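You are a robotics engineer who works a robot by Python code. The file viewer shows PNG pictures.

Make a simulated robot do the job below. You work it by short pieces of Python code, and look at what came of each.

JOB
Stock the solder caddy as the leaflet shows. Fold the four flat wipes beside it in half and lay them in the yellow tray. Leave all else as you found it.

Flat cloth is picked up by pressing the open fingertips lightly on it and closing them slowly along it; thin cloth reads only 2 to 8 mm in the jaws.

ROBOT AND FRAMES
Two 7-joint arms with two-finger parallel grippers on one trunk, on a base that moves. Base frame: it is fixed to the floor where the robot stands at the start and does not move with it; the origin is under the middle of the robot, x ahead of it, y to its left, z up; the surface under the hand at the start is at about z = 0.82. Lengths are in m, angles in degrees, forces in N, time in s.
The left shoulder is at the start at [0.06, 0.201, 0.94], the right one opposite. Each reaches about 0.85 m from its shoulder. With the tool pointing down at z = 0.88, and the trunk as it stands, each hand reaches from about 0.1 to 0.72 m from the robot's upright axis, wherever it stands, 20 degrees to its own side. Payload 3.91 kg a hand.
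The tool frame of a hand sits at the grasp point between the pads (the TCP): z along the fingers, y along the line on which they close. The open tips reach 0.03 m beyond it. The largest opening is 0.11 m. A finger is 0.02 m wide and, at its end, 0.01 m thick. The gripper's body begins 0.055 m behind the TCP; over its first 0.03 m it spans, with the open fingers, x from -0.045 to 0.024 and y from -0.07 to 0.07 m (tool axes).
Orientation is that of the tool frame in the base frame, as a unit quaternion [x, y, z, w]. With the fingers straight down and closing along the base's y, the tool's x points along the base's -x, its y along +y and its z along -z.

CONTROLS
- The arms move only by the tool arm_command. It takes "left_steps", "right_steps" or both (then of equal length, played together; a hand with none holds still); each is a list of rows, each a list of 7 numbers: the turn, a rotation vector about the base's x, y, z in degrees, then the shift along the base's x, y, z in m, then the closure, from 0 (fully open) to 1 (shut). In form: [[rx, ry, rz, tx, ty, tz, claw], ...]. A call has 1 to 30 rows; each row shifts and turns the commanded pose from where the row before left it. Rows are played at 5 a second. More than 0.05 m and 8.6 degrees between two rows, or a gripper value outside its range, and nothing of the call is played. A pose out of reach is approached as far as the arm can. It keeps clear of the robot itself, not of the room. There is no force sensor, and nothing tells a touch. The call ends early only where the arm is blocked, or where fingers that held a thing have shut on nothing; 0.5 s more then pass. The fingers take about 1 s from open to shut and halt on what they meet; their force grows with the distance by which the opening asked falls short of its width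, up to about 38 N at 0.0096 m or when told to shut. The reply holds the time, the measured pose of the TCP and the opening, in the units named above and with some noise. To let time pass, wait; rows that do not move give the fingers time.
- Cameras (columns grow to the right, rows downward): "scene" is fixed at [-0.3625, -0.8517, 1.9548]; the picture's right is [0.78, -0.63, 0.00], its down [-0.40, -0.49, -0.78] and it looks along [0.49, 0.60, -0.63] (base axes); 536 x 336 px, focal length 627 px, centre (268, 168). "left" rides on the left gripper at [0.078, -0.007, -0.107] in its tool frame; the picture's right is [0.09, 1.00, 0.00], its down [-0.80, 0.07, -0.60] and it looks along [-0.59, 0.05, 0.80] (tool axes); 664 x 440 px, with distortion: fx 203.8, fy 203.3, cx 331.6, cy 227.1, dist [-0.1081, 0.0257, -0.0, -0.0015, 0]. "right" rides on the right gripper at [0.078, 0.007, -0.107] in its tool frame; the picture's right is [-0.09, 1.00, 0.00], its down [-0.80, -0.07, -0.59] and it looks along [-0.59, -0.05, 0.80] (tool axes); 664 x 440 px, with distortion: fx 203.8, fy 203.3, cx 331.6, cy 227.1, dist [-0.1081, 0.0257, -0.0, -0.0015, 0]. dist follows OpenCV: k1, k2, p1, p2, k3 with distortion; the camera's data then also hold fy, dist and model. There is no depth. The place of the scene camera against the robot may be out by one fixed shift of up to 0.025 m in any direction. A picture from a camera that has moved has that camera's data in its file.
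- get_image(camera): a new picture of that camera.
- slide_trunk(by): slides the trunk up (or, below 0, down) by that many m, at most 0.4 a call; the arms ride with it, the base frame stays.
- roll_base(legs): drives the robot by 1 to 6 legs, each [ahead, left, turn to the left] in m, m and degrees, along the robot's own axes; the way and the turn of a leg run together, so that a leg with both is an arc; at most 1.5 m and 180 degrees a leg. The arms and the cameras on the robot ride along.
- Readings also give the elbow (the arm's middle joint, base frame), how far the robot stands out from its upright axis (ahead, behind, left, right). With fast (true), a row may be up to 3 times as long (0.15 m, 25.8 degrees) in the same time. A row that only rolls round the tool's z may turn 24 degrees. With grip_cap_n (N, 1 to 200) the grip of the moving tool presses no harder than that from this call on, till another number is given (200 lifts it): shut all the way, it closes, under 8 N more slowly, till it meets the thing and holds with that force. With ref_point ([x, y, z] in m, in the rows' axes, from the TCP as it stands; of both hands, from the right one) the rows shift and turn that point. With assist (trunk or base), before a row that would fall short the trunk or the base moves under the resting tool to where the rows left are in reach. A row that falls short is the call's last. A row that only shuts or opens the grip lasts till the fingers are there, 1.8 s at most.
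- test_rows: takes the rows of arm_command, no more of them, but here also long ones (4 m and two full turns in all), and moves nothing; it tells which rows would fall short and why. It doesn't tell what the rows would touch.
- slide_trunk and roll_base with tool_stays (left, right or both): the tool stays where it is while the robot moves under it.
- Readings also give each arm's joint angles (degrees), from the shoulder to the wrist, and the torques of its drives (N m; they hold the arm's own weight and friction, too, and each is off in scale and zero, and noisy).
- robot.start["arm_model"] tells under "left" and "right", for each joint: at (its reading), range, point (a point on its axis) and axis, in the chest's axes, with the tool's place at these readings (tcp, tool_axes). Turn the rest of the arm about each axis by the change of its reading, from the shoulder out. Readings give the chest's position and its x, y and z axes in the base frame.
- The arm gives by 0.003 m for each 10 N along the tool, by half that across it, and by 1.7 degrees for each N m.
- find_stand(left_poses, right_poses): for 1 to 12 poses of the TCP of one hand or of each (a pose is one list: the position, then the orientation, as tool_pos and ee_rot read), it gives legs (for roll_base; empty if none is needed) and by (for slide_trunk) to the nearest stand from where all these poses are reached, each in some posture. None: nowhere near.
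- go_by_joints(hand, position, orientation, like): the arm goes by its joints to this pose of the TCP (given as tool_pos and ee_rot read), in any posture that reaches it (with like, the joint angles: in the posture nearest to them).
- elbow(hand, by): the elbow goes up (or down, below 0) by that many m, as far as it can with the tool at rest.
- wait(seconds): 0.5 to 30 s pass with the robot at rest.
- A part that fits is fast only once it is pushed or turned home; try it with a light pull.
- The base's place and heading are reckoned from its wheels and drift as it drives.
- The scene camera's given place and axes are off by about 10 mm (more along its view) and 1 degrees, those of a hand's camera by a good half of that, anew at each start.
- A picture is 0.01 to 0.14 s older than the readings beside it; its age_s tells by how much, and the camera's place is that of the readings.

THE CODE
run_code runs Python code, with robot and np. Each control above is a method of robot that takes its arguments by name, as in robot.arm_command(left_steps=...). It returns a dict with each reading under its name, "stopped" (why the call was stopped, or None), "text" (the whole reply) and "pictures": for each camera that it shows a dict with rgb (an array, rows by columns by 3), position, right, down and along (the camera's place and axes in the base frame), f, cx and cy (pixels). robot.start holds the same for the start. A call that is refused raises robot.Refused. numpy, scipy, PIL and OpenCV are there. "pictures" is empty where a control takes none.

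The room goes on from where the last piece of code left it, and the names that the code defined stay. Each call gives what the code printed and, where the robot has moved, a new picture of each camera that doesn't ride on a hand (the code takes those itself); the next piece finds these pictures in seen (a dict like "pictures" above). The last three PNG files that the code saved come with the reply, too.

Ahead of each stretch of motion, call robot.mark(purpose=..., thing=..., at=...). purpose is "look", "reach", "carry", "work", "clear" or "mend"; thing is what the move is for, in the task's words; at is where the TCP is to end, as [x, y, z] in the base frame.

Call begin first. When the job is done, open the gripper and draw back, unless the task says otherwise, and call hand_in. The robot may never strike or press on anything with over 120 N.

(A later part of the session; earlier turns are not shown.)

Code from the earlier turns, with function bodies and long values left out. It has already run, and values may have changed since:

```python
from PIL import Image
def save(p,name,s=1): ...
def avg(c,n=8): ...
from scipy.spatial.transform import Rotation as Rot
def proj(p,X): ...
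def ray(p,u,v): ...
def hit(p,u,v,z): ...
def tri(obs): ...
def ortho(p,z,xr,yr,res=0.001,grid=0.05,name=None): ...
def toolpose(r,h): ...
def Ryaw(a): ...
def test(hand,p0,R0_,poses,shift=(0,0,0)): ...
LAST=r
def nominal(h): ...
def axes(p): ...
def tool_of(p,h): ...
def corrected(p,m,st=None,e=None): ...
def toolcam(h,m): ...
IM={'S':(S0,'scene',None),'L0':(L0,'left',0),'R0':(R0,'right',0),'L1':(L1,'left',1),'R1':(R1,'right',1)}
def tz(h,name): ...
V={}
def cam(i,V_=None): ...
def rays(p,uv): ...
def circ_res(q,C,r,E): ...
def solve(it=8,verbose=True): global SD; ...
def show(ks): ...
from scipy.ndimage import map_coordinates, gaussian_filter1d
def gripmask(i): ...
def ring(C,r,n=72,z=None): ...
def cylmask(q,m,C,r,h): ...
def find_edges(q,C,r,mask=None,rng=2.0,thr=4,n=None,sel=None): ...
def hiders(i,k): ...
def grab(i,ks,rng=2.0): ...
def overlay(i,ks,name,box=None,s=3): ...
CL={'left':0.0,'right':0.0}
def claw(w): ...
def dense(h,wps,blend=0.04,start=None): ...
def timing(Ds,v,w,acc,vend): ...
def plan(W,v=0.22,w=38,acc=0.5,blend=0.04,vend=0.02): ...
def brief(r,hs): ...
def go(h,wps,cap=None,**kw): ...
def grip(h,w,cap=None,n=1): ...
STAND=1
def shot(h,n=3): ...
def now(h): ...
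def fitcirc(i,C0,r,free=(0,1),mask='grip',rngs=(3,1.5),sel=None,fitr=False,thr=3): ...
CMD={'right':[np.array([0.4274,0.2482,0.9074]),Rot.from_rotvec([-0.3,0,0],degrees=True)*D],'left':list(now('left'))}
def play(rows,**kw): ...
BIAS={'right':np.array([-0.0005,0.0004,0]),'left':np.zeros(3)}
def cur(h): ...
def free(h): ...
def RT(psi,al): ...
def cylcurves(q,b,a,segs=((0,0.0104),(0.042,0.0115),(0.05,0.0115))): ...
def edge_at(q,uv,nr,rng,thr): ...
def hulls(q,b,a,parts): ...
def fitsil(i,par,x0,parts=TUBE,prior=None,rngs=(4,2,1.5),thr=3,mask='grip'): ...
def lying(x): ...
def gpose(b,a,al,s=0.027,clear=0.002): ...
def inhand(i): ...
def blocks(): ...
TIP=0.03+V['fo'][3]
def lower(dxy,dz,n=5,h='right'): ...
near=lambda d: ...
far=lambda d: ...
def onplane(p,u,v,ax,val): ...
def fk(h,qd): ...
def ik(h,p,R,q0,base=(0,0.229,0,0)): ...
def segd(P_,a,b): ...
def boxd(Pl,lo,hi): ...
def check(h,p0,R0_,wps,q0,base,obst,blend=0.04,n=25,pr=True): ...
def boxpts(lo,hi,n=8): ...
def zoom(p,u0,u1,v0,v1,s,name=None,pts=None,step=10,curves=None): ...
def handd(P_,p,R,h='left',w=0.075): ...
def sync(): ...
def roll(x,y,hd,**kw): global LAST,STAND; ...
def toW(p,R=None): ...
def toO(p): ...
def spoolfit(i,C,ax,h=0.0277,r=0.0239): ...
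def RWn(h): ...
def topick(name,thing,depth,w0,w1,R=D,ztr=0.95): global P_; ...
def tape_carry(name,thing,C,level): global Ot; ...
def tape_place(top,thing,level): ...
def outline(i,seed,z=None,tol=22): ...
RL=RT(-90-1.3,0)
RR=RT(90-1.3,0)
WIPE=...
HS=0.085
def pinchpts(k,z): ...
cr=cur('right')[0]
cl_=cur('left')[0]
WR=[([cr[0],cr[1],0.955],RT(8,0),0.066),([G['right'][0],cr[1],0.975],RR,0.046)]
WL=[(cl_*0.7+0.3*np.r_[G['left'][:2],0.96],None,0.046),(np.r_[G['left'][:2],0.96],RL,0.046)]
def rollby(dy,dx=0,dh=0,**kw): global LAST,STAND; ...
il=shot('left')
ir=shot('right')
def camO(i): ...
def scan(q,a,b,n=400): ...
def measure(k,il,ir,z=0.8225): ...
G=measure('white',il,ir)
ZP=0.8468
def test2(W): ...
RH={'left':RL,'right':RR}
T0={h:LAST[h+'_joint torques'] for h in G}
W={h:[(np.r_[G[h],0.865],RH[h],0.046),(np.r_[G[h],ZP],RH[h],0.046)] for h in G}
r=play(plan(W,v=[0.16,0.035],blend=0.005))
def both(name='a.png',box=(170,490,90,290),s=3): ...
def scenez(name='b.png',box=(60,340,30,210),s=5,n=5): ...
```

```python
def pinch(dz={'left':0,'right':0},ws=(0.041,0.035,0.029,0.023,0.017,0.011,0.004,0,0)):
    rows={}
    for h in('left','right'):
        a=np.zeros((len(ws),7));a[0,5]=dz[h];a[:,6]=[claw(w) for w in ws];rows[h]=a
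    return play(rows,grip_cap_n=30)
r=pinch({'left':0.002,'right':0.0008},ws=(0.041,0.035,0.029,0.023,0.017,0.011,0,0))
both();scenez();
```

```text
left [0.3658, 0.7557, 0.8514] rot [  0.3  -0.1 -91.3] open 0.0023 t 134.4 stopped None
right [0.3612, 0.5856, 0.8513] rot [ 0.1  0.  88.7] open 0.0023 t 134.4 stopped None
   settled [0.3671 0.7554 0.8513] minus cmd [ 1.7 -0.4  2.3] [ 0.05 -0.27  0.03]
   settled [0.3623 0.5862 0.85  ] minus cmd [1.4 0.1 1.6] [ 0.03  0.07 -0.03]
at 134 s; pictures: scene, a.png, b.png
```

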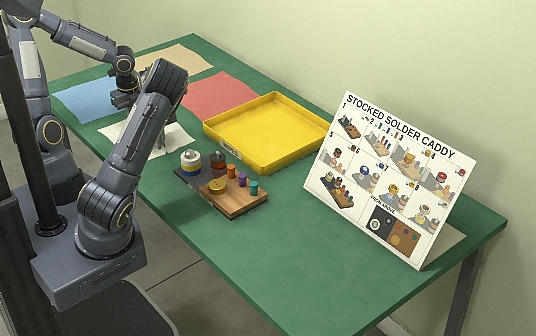

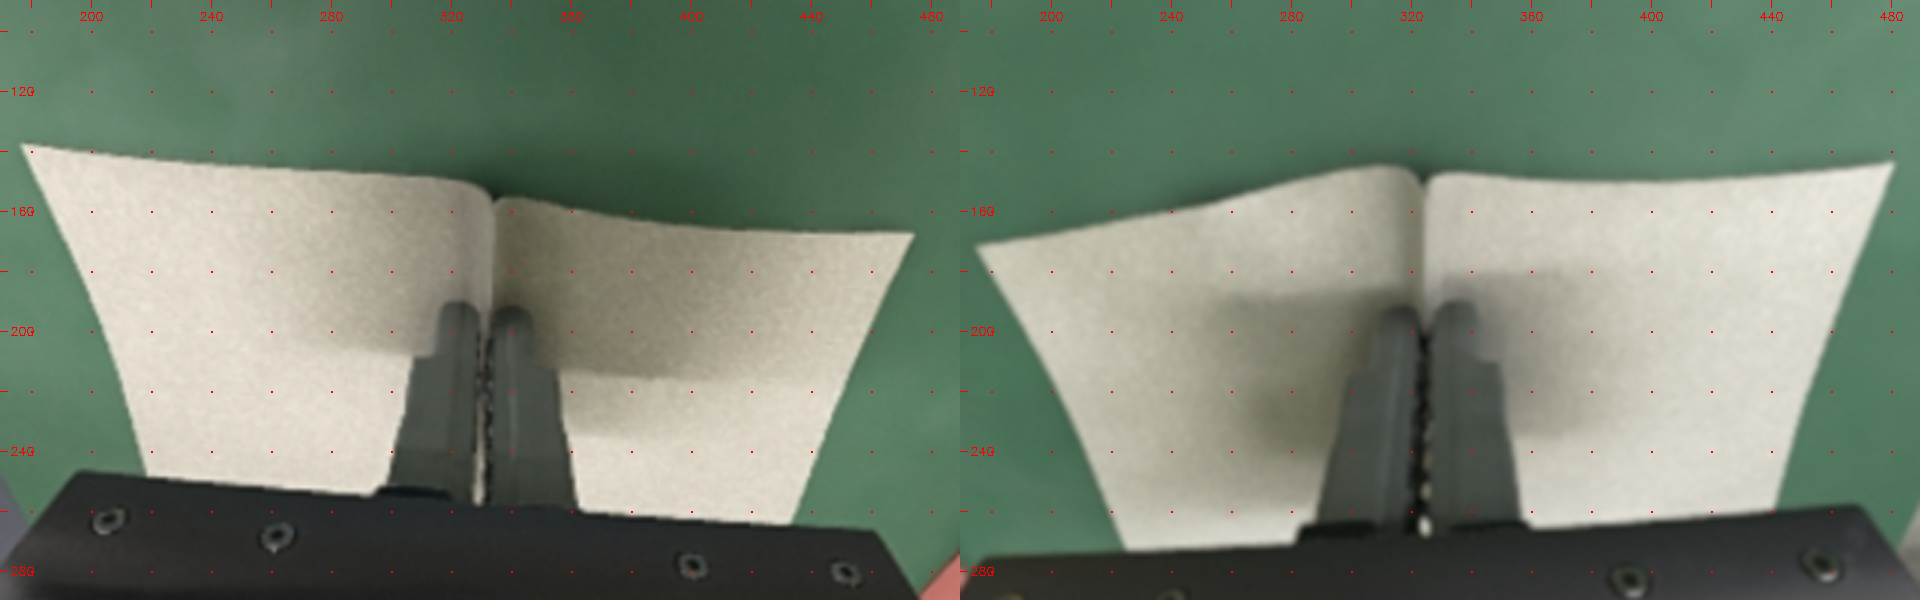

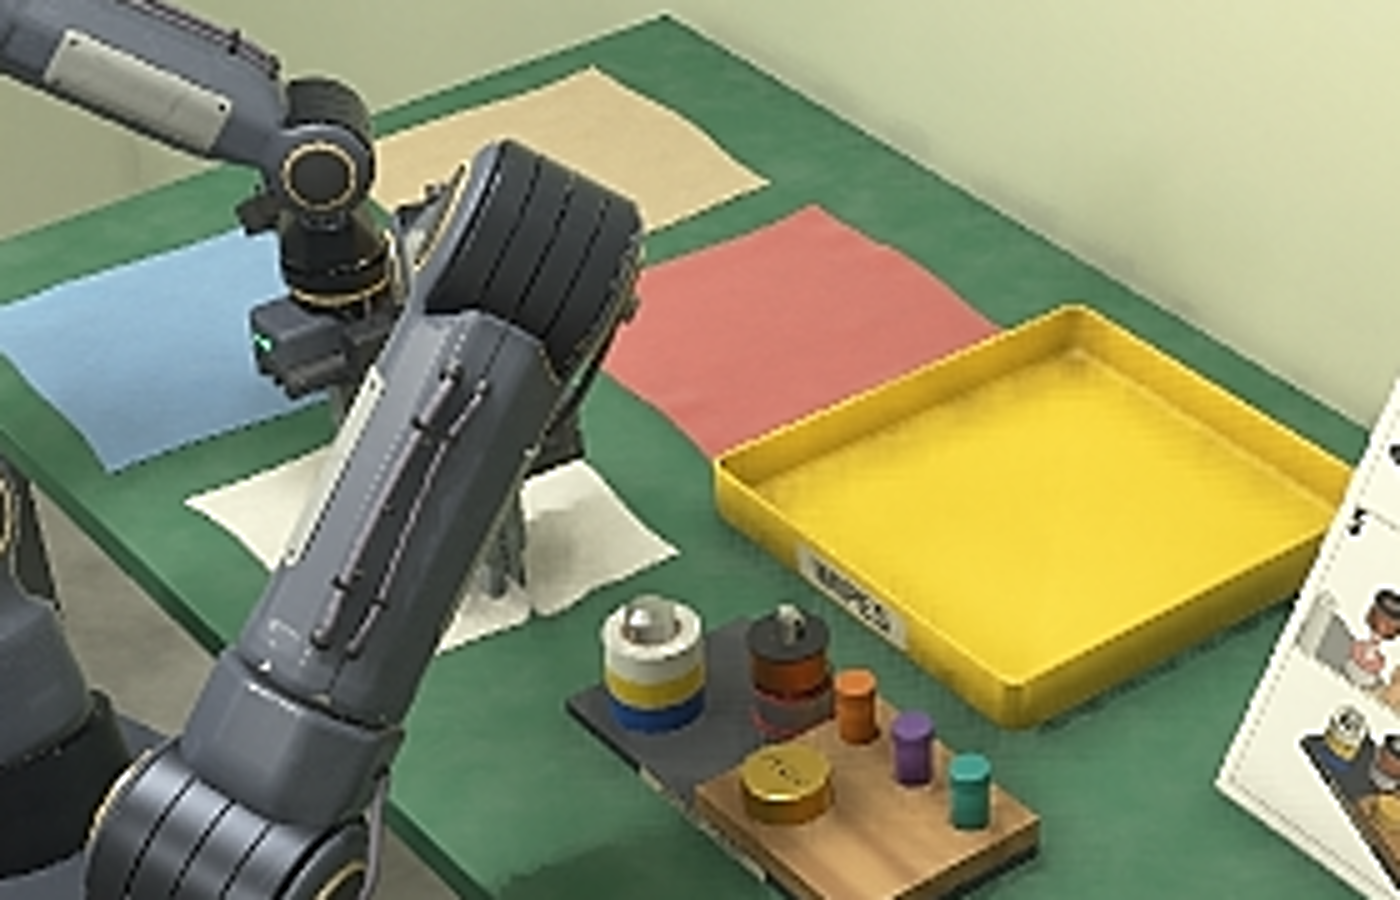

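```python
robot.mark(purpose="work",thing="white wipe (fold in half)",at=[0.362,0.586,1.0])
def trunk(by):
    global LAST
    r=robot.slide_trunk(by=by);LAST=r
    for h in('left','right'):
        t,R=now(h);CMD[h]=[t-BIAS[h],R]
    print(r['chest position'],r['stopped']);brief(r,['left','right']);return r
r=trunk(0.15)
both(box=(200,460,100,290),s=3);scenez();
```

```text
[-0.0079, 0.5202, 1.0896] None
left [0.366, 0.7561, 0.9985] rot [  0.1  -0.1 -91.3] open 0.0023 t 136.8 stopped None
right [0.361, 0.5853, 0.9983] rot [ 0.1  0.  88.8] open 0.0023 t 136.8 stopped None
at 137 s; pictures: scene, a.png, b.png
```

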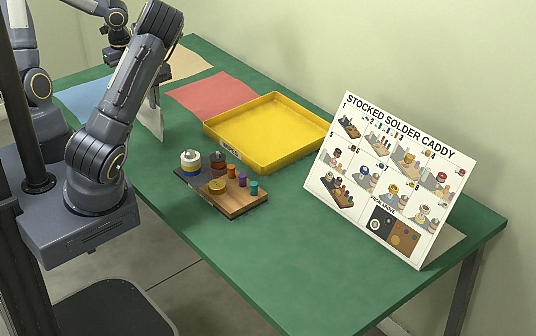

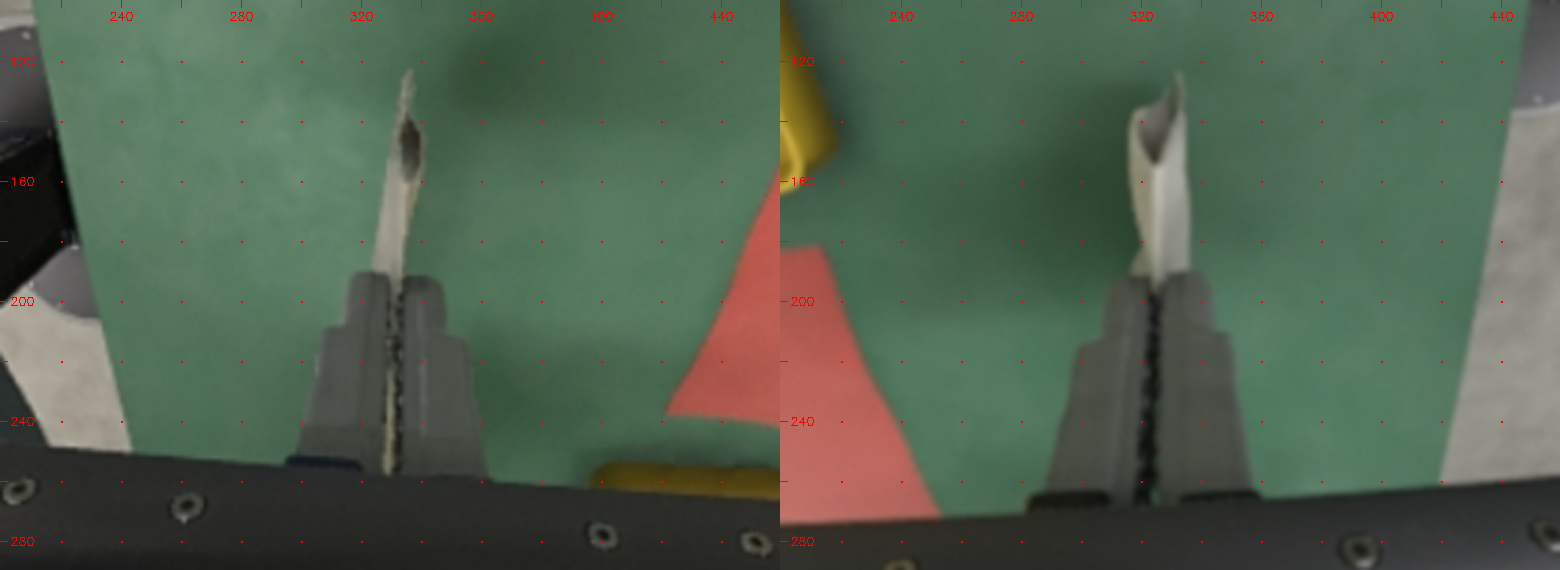

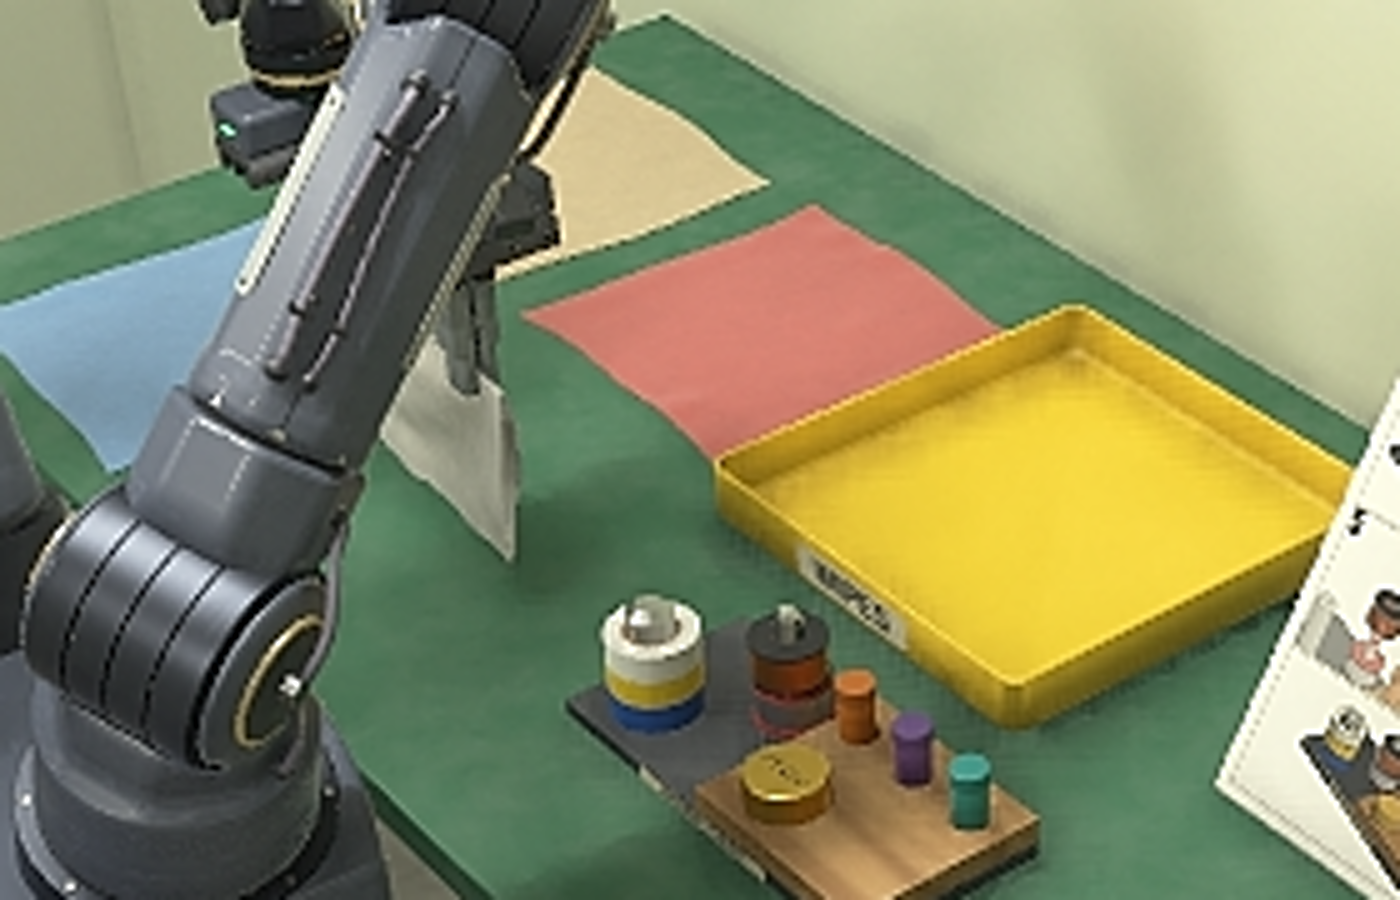

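```python
qs=cam('S');print('bottom corner',onplane(qs,162.2,142,0,0.363),'top corner',onplane(qs,159.8,106.5,0,0.363))
q=cam('L32');print('rim L32',[hit(q,u/2,v/2,0.858).round(3) for u,v in((714,10),(765,300),(783,438),(900,434),(1100,392),(1185,375),(1250,285),(1327,208))])
print('floor',[hit(q,u/2,v/2,0.824).round(3) for u,v in((820,432),(1000,384),(1143,348),(1230,190),(1327,68))])
q=cam('R51') if 'R51' in IM else None
print('rim R',[hit(q,u/2,v/2,0.858).round(3) for u,v in((250,20),(340,195),(385,335),(200,368),(10,388))])
q=cam('L27');print('rim L27',[hit(q,u/2,v/2,0.858).round(3) for u,v in((893,290),(915,120),(1000,320),(1300,290))])
for zz in(0.852,0.856,0.860): print(zz,hit(cam('L27'),500,160,zz).round(3),hit(cam('L32'),450,217,zz).round(3),hit(cam('L24'),400,73,zz).round(3))
def RHt(h,th): return Rot.from_euler('y',-th,degrees=True)*RT(-90 if h=='left' else 90,0)
def tipW(pts,yc=0.416,w=None):
    W={}
    for h,s in(('left',1),('right',-1)):
        W[h]=[]
        for p in pts:
            x,z,th=p[:3];y=p[3] if len(p)>3 and p[3] is not None else yc;R=RHt(h,th)
            W[h].append((toO([x,y+s*HS,z])-R.apply([0,0,TIP]),R,p[4] if len(p)>4 else None))
    return W
ZF=0.824;LH=0.105
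pts=[(0.55,0.995,20,0.62),(0.76,0.99,45,0.416),(0.80,ZF+LH+0.02,45),(0.80,ZF+LH-0.004,45),(0.765,ZF+LH-0.014,45),(0.725,ZF+0.055,45),(0.692,ZF+0.014,45)]
print(test2(tipW(pts)))
```

```text
bottom corner [0.363      0.56755207 0.85171175] top corner [0.363      0.55106332 0.98710303]
rim L32 [array([0.506, 0.526, 0.858]), array([0.51 , 0.386, 0.858]), array([0.511, 0.279, 0.858]), array([0.602, 0.26 , 0.858]), array([0.76 , 0.261, 0.858]), array([0.819, 0.26 , 0.858]), array([0.82 , 0.323, 0.858]), array([0.825, 0.36 , 0.858])]
floor [array([0.549, 0.252, 0.824]), array([0.703, 0.263, 0.824]), array([0.819, 0.269, 0.824]), array([0.816, 0.375, 0.824]), array([0.818, 0.42 , 0.824])]
rim R [array([0.508, 0.44 , 0.858]), array([0.509, 0.499, 0.858]), array([0.521, 0.57 , 0.858]), array([0.658, 0.572, 0.858]), array([0.786, 0.573, 0.858])]
rim L27 [array([0.509, 0.294, 0.858]), array([0.502, 0.387, 0.858]), array([0.567, 0.256, 0.858]), array([0.667, 0.26 , 0.858])]
0.852 [0.572 0.243 0.852] [0.605 0.255 0.852] [0.766 0.259 0.852]
0.856 [0.569 0.252 0.856] [0.603 0.258 0.856] [0.763 0.261 0.856]
0.86 [0.566 0.26  0.86 ] [0.601 0.262 0.86 ] [0.76  0.264 0.86 ]
every row is in reach
at 137 s; pictures: scene
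```

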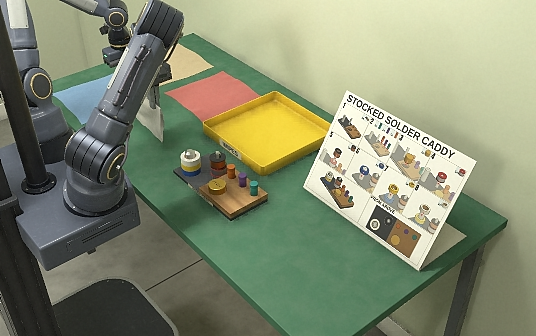

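```python
free('left');free('right')
robot.mark(purpose="carry",thing="white wipe",at=[0.67,0.331,0.858])
r=play(plan(tipW([(0.55,0.997,20,0.62),(0.75,0.99,43,0.4165),(0.795,ZF+LH+0.012,45)],yc=0.4165),v=[0.2,0.2,0.1],acc=0.25,blend=0.06))
print(r['left_joint angles'],r['right_joint angles'])
il,ir=both(box=(200,460,60,290),s=3);scenez(box=(180,360,40,200),s=7);
```

```text
left [0.7726, 0.503, 0.9603] rot [ 35.2 -34.9 -85. ] open 0.0023 t 142.0 stopped None
right [0.7732, 0.3323, 0.9614] rot [-35.  -35.4  84.9] open 0.0023 t 142.0 stopped None
   settled [0.7739 0.5027 0.9603] minus cmd [ 1.4  0.8 -0.5] [0.16 0.27 0.08]
   settled [0.7743 0.3329 0.96  ] minus cmd [ 1.6  0.8 -1.5] [0.19 0.02 0.07]
[-15.0, 78.4, 18.2, 37.3, -72.9, 41.8, -38.2] [4.2, 62.3, 13.0, 56.1, -62.9, 26.1, -51.6]
at 142 s; pictures: scene, a.png, b.png
```

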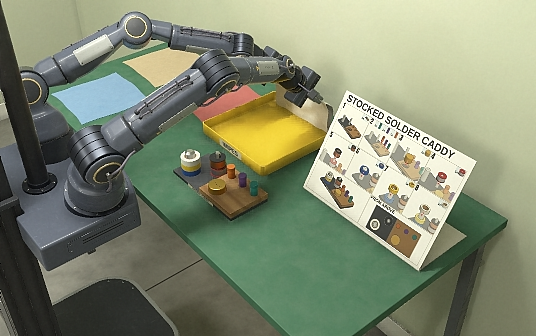

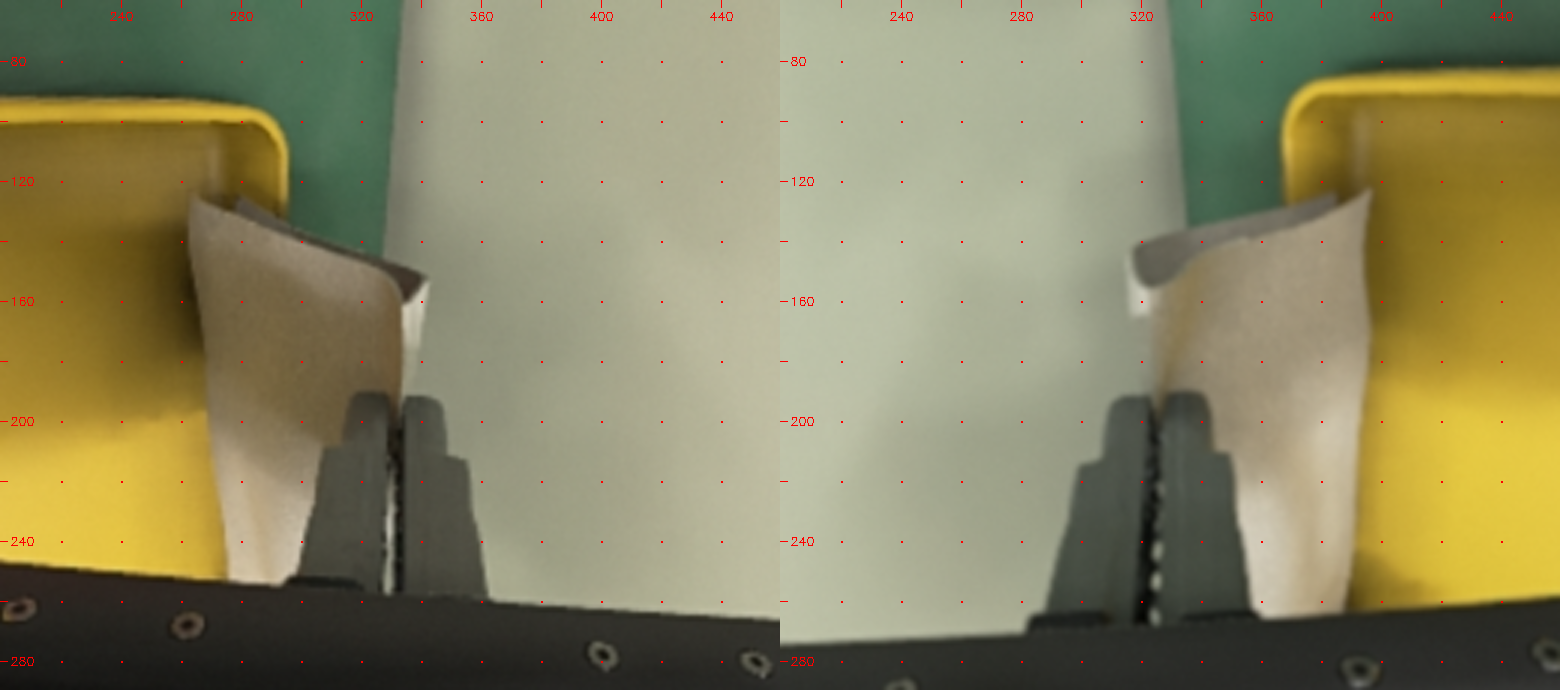

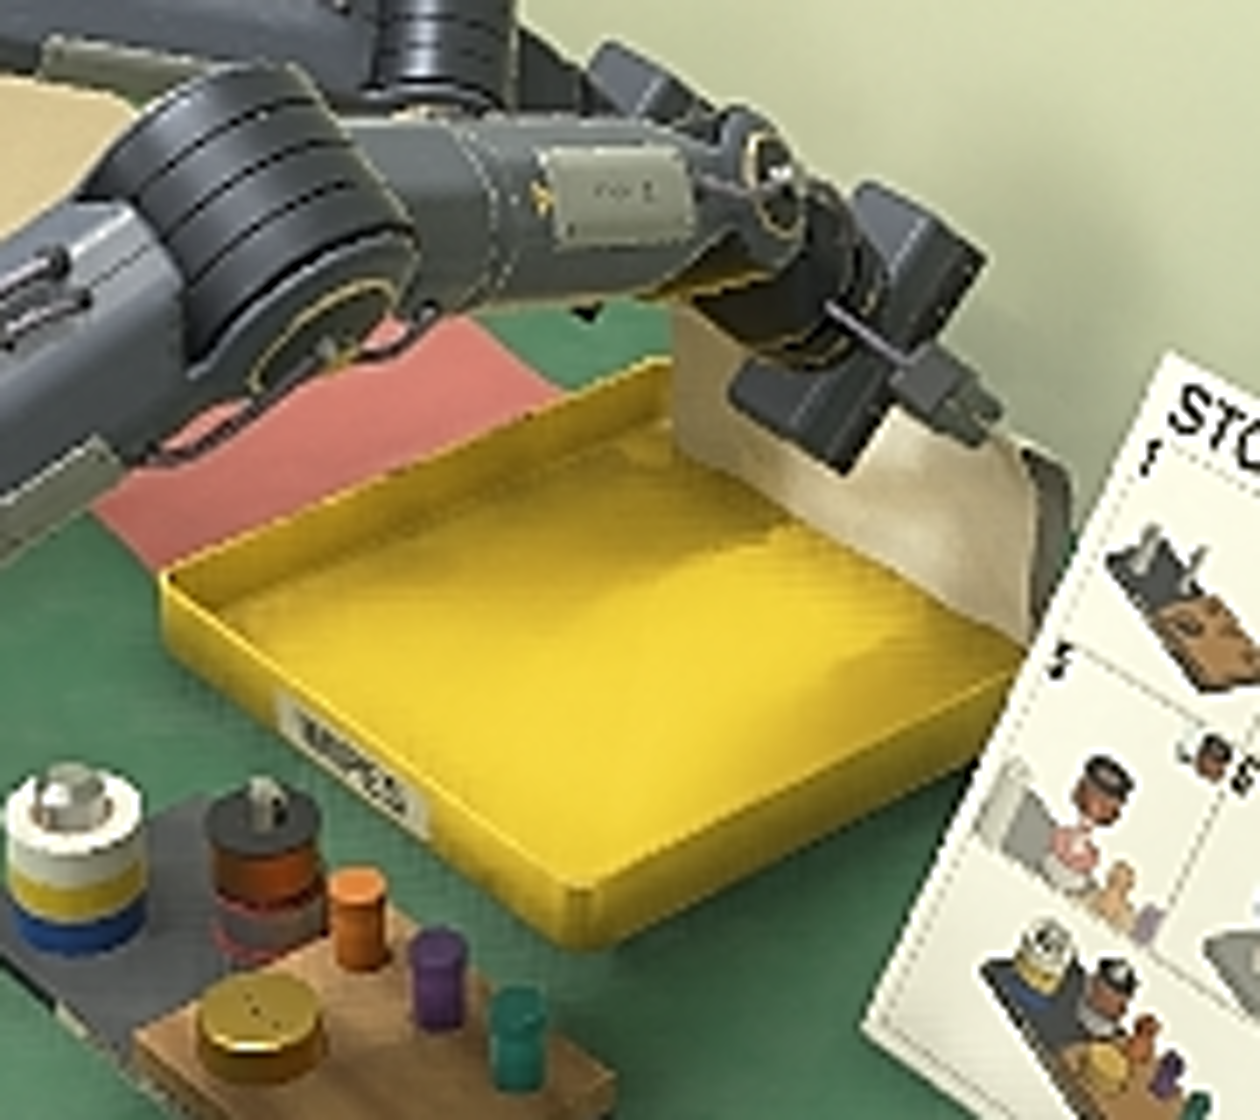

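```python
for j,uv,y in((il,(264,125),0.541),(il,(279,126),0.541),(ir,(396,123),0.291),(ir,(384,124),0.291)):
    q=cam(j);print(onplane(q,*uv,1,y).round(3),[hit(q,*uv,z).round(3) for z in(0.83,0.845,0.86)])
print('inner right corner',tri([(cam(ir),396,123),(cam('S'),180+1030/7-.4,40+645/7-.4)]),'inner left',tri([(cam(il),264,125),(cam('S'),180+677/7-.4,40+447/7-.4)]))
```

```text
[0.802 0.541 0.827] [array([0.801, 0.542, 0.83 ]), array([0.793, 0.544, 0.845]), array([0.785, 0.547, 0.86 ])]
[0.814 0.541 0.838] [array([0.818, 0.539, 0.83 ]), array([0.809, 0.542, 0.845]), array([0.8  , 0.546, 0.86 ])]
[0.792 0.291 0.853] [array([0.805, 0.296, 0.83 ]), array([0.796, 0.293, 0.845]), array([0.788, 0.29 , 0.86 ])]
[0.799 0.291 0.861] [array([0.819, 0.298, 0.83 ]), array([0.809, 0.295, 0.845]), array([0.8  , 0.291, 0.86 ])]
inner right corner (array([0.79906989, 0.29448747, 0.83822245]), [array([1. , 0.6]), array([ 0.3, -0.1])]) inner left (array([0.79992415, 0.54182807, 0.82723282]), [array([-1.9, -0.6]), array([ 0.5, -0.3])])
at 142 s; pictures: none, as the robot has not moved
```

```python
free('left');free('right')
r=play(plan(tipW([(0.786,0.930,45),(0.758,0.916,45),(0.720,0.878,45),(0.692,ZF+0.014,45)],yc=0.4165),v=0.08,acc=0.25,blend=0.015))
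il,ir=both(box=(170,490,60,290),s=3);scenez(box=(180,360,40,200),s=7);
```

```text
left [0.6693, 0.5018, 0.8576] rot [ 35.2 -34.8 -85. ] open 0.0023 t 144.8 stopped None
right [0.6693, 0.3313, 0.8593] rot [-34.8 -35.4  85. ] open 0.0023 t 144.8 stopped None
   settled [0.6702 0.5019 0.858 ] minus cmd [ 0.6  0.7 -0.2] [0.15 0.26 0.09]
   settled [0.6706 0.332  0.8582] minus cmd [ 1.1  0.7 -0.9] [0.23 0.06 0.08]
at 145 s; pictures: scene, a.png, b.png
```

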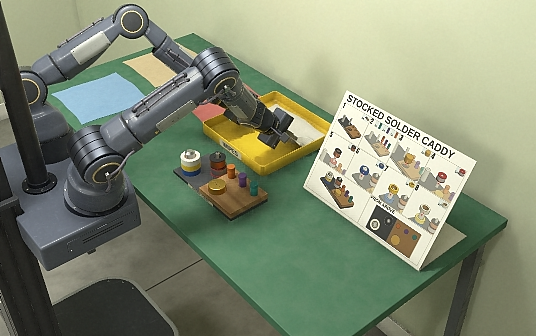

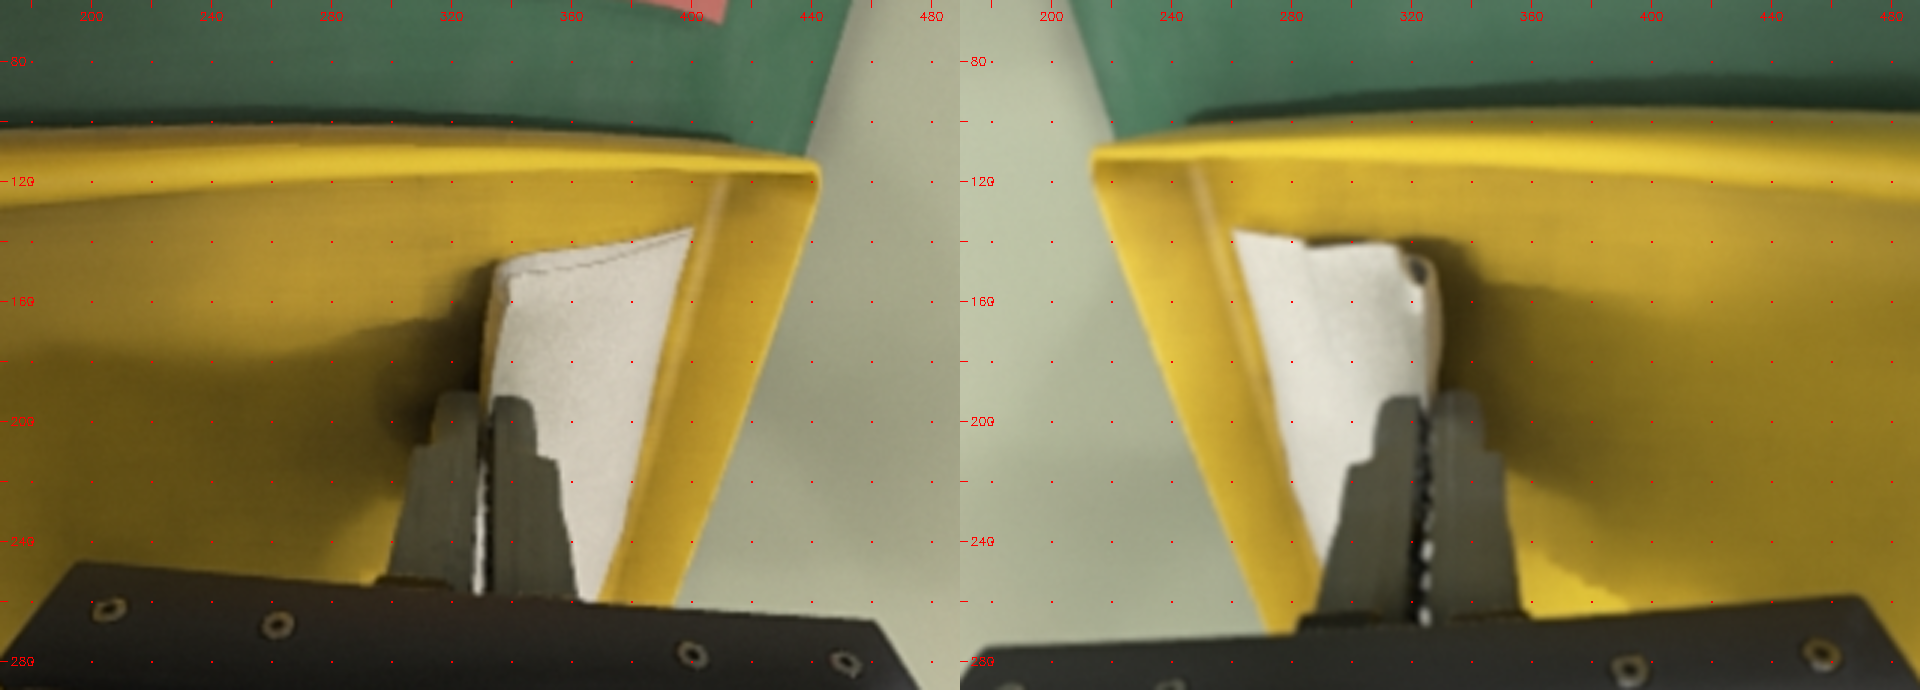

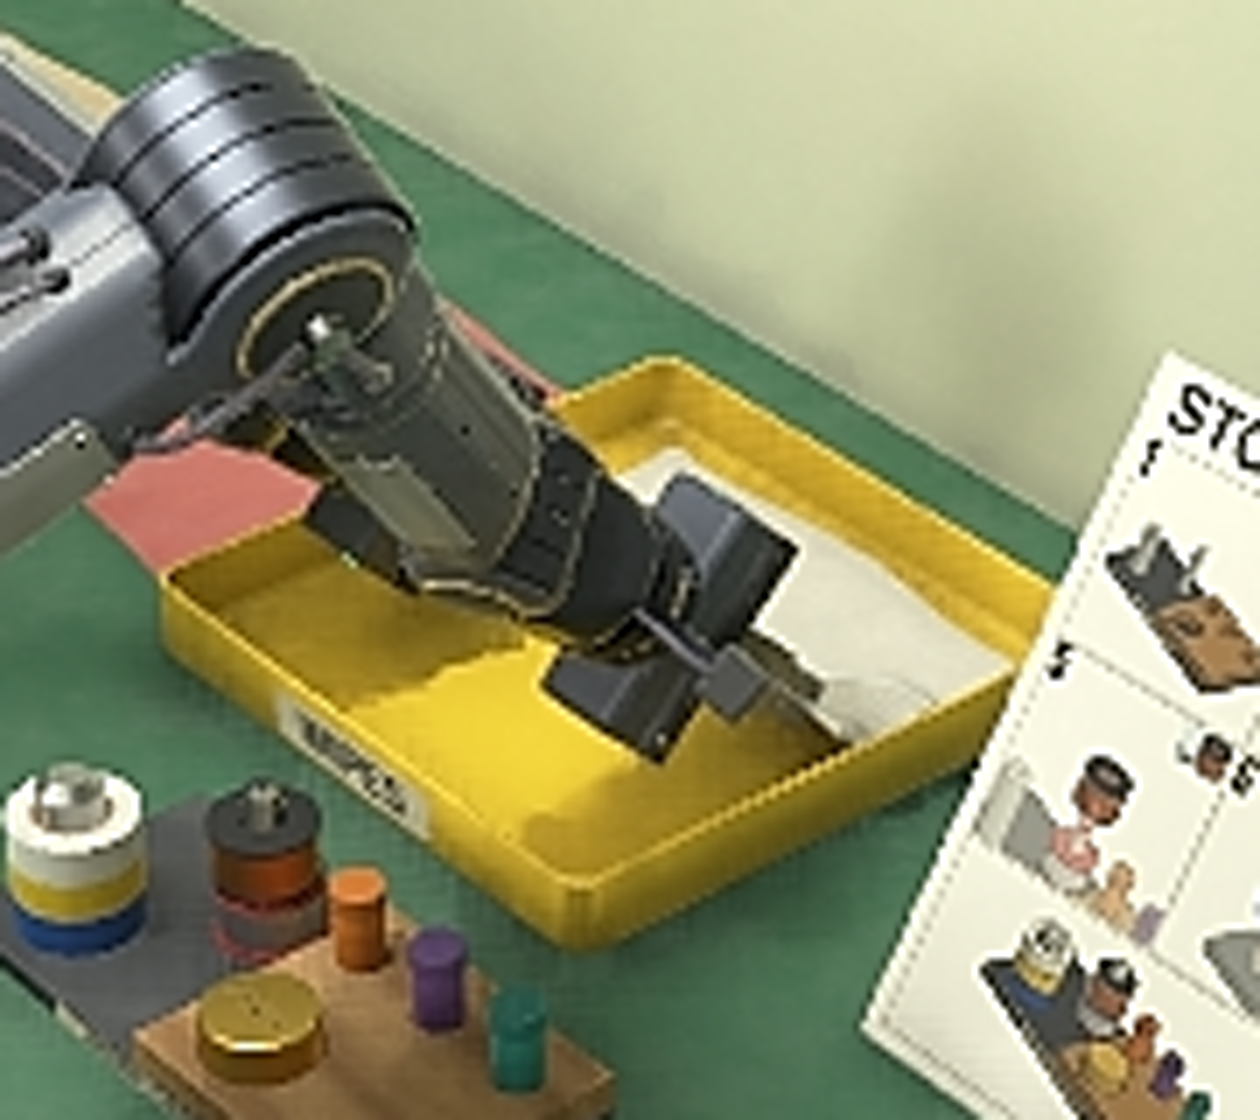

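```python
def release(x,z,th,yc=0.4165,back=0.045):
    s,c=np.sin(np.radians(th)),np.cos(np.radians(th))
    play({h:np.array([[0,0,0,0,0,0.001,claw(0.014)],[0,0,0,0,0,0,claw(0.014)]]) for h in('left','right')})
    return [(x-back*s,z+back*c,th,yc,0.02)]
robot.mark(purpose="clear",thing="white wipe",at=[0.62,0.331,0.92])
p1=release(0.692,ZF+0.015,45)
r=play(plan(tipW(p1+[(0.62,0.93,33,0.44,0.03)],yc=0.4165),v=[0.07,0.16],blend=0.015,vend=0.05))
il,ir=both(box=(170,490,60,290),s=3);scenez(box=(180,360,40,200),s=7);
```

```text
left [0.6696, 0.5024, 0.8593] rot [ 35.1 -34.8 -85. ] open 0.0142 t 145.6 stopped None
right [0.6696, 0.3316, 0.8604] rot [-35.4 -35.5  85.1] open 0.0142 t 145.6 stopped None
   settled [0.6707 0.5021 0.8594] minus cmd [1.1 0.8 0.2] [0.18 0.33 0.09]
   settled [0.6708 0.3321 0.8593] minus cmd [ 1.3  0.8 -0.9] [-0.06 -0.26  0.08]
left [0.602, 0.5259, 0.9538] rot [ 25.9 -25.5 -87.4] open 0.0314 t 147.8 stopped None
right [0.6028, 0.3551, 0.9558] rot [-26.2 -26.2  87.2] open 0.0304 t 147.8 stopped None
   settled [0.6033 0.5256 0.9539] minus cmd [1.1 0.9 0.1] [0.2  0.19 0.02]
   settled [0.6041 0.3558 0.9547] minus cmd [ 2.1  1.  -0.2] [-0.06 -0.37 -0.04]
at 148 s; pictures: scene, a.png, b.png
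```

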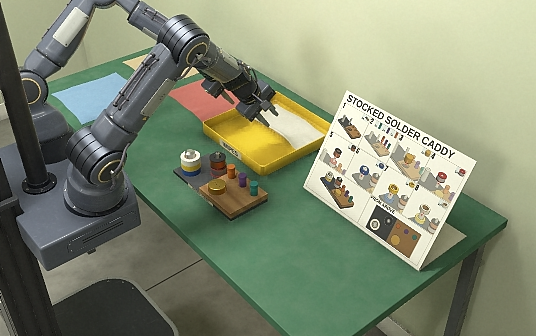

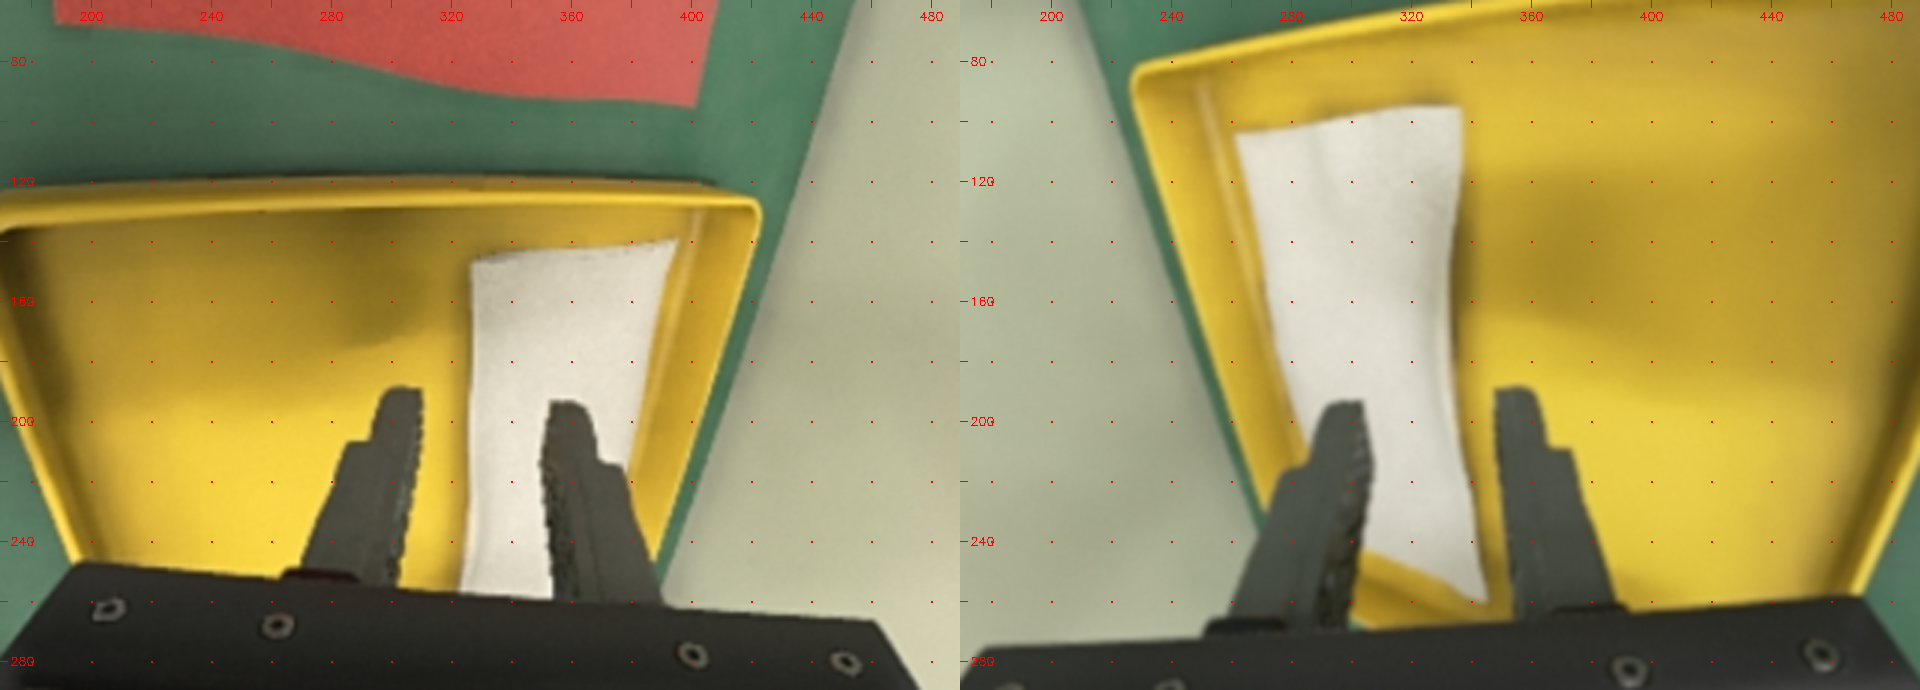

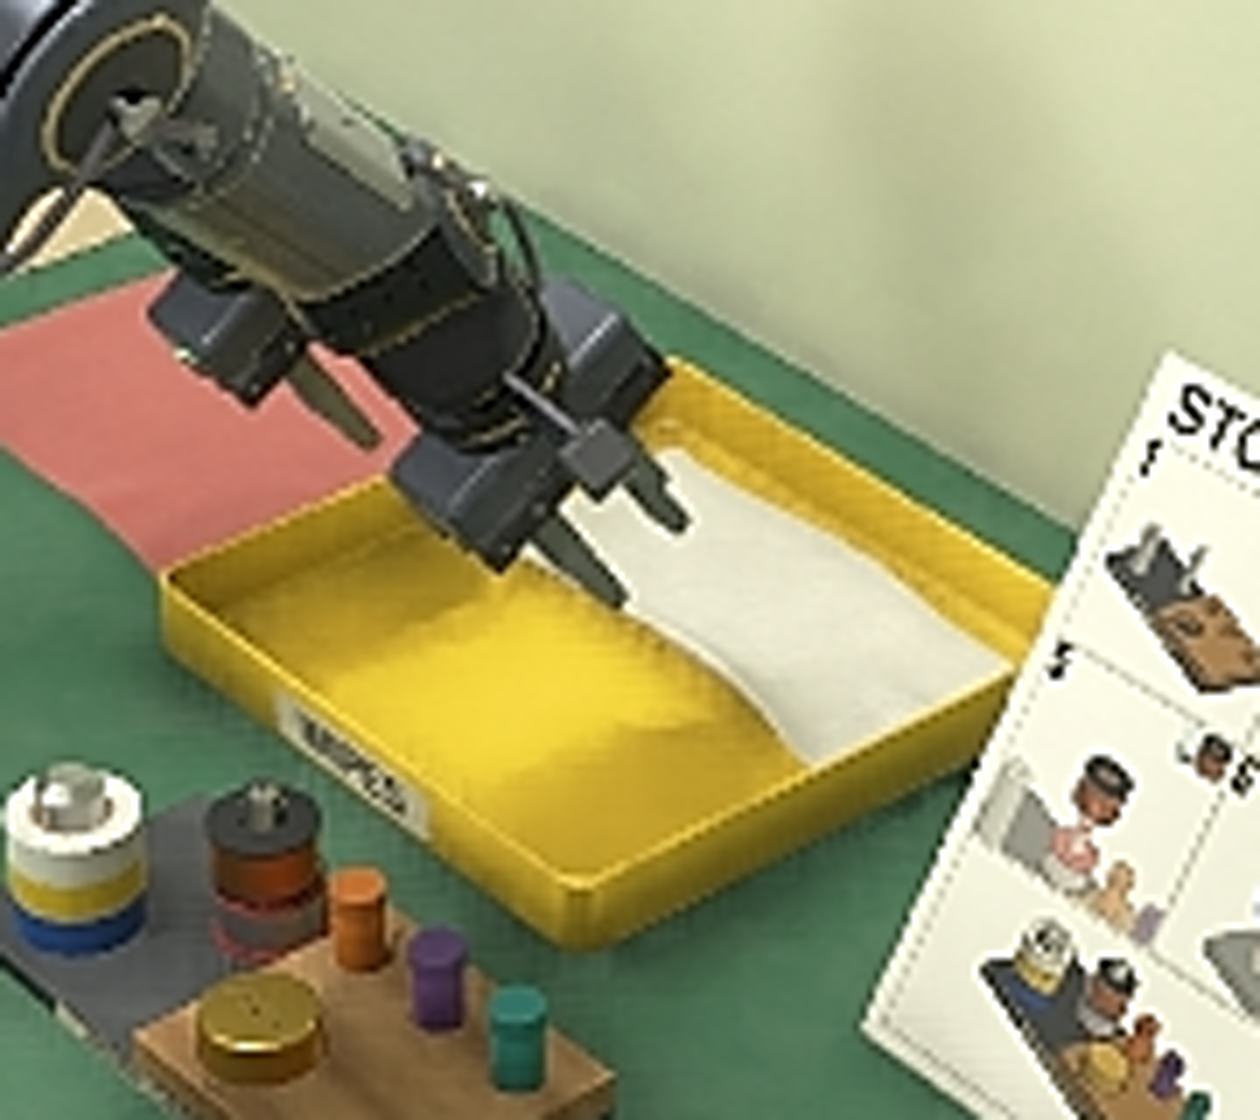

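```python
def trayview(ids,name='a.png',z=0.828):
    Image.fromarray(np.hstack([ortho(cam(j) if isinstance(j,str) else j,z,(0.49,0.85),(0.24,0.6),res=0.0006,grid=0.05) for j in ids])).save(name)
qs=cam('S');qs['rgb']=avg('scene',8)['rgb']
trayview([il,ir,qs])
print(LAST['left_joint angles'],LAST['right_joint angles'])
```

```text
[-16.0, 54.6, 13.1, 84.4, -74.5, 40.0, -15.2] [-5.0, 41.8, 1.3, 95.2, -67.0, 22.8, -31.1]
at 148 s; pictures: a.png
```

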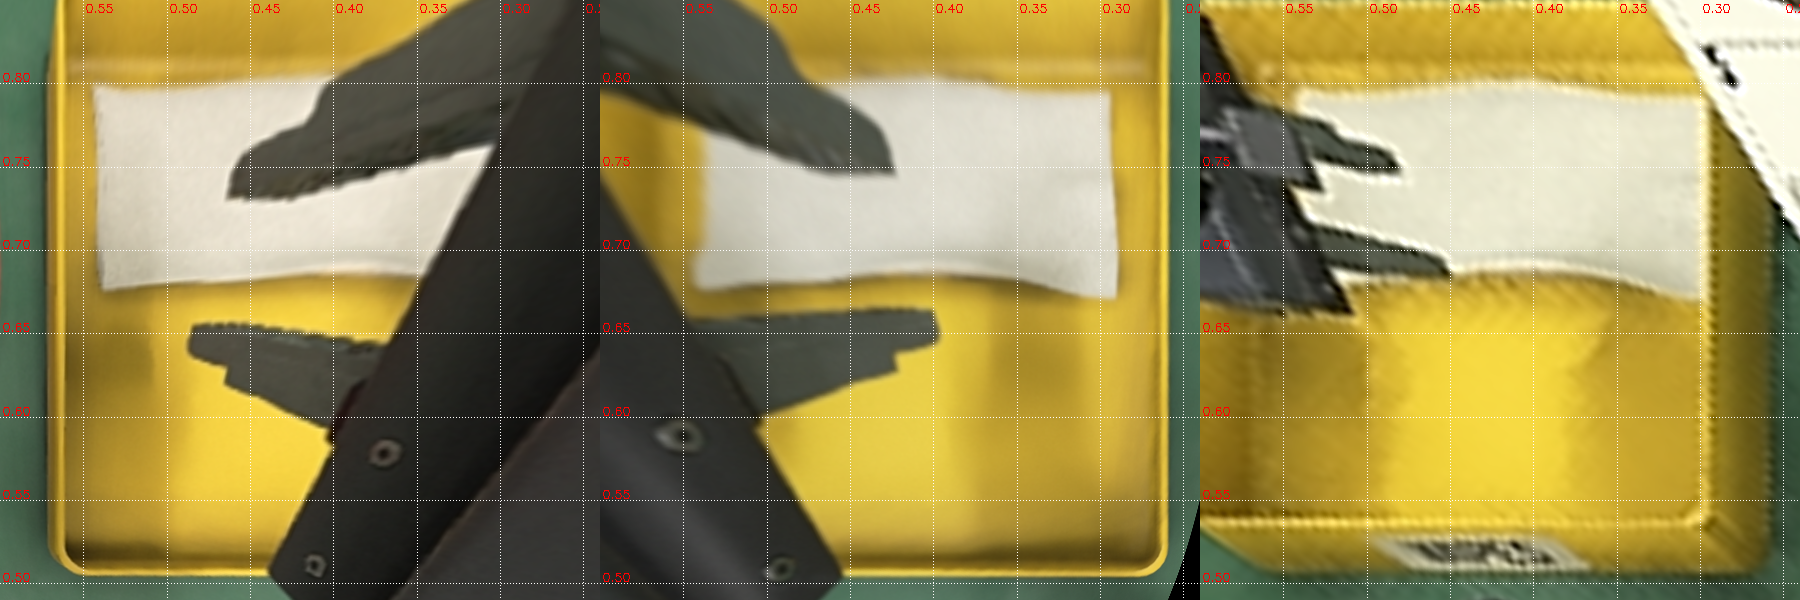

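```python
def ready(k,dy,z=0.96,via=None,pr=True):
    G_=pinchpts(k,z);W={h:[(G_[h]-[0,dy,0],RH[h],0.046)] for h in G_}
    if via: 
        Vv=tipW(via);W={h:Vv[h]+W[h] for h in W}
    return W
free('left');free('right')
W=ready('blue',0.309);print(test2(W))
robot.mark(purpose="reach",thing="blue wipe",at=list(pinchpts('blue',0.849)['right']))
r=play(plan(W,v=0.22));print(r['left_joint angles'],r['right_joint angles'])
r=rollby(0.309)
il=shot('left');ir=shot('right');save(IM[il][0],'a.png',2);save(IM[ir][0],'b.png',2)
G=measure('blue',il,ir)
print(test2({h:[(np.r_[G[h],ZP],RH[h])] for h in G}))
```

```text
every row is in reach
left [0.3659, 0.7579, 0.9593] rot [  0.    0.  -91.3] open 0.0442 t 151.0 stopped None
right [0.3617, 0.5862, 0.9611] rot [ 0.  -0.1 88.9] open 0.0452 t 151.0 stopped None
   settled [0.367  0.7576 0.9593] minus cmd [ 1.2  1.  -0.6] [-0.    0.03  0.06]
   settled [0.3627 0.5868 0.9598] minus cmd [ 1.6  0.3 -0.4] [-0.02 -0.07  0.  ]
[22.4, 21.0, 25.1, 120.0, -39.9, 48.7, -61.4] [-27.3, 46.7, 19.5, 100.9, -36.1, 54.6, -19.2]
chest [-0.0104, 0.8233, 1.0902] heading -0.03 [-0.0115, 0.8225, -0.3] None
left [0.3656, 1.0583, 0.9592] rot [  0.    0.  -91.7] open 0.0442 t 153.4 stopped None
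right [0.3595, 0.8869, 0.9609] rot [-0.1 -0.1 88.4] open 0.0452 t 153.4 stopped None
left [[0.2442, 0.4894], [0.2432, 0.4892], [0.2413, 0.4887]] [1.1063 1.1046 1.0988 1.0995]
right [[0.2358, 0.4833], [0.2381, 0.4844], [0.24, 0.486]] [0.8594 0.8545 0.8499 0.8521]
{'left': array([0.36599427, 1.06314687]), 'right': array([0.36127079, 0.89314687])} expected {'left': array([0.36686826, 1.06641545, 0.8225    ]), 'right': array([0.36309856, 0.89645725, 0.8225    ])}
every row is in reach
at 153 s; pictures: scene, a.png, b.png
```

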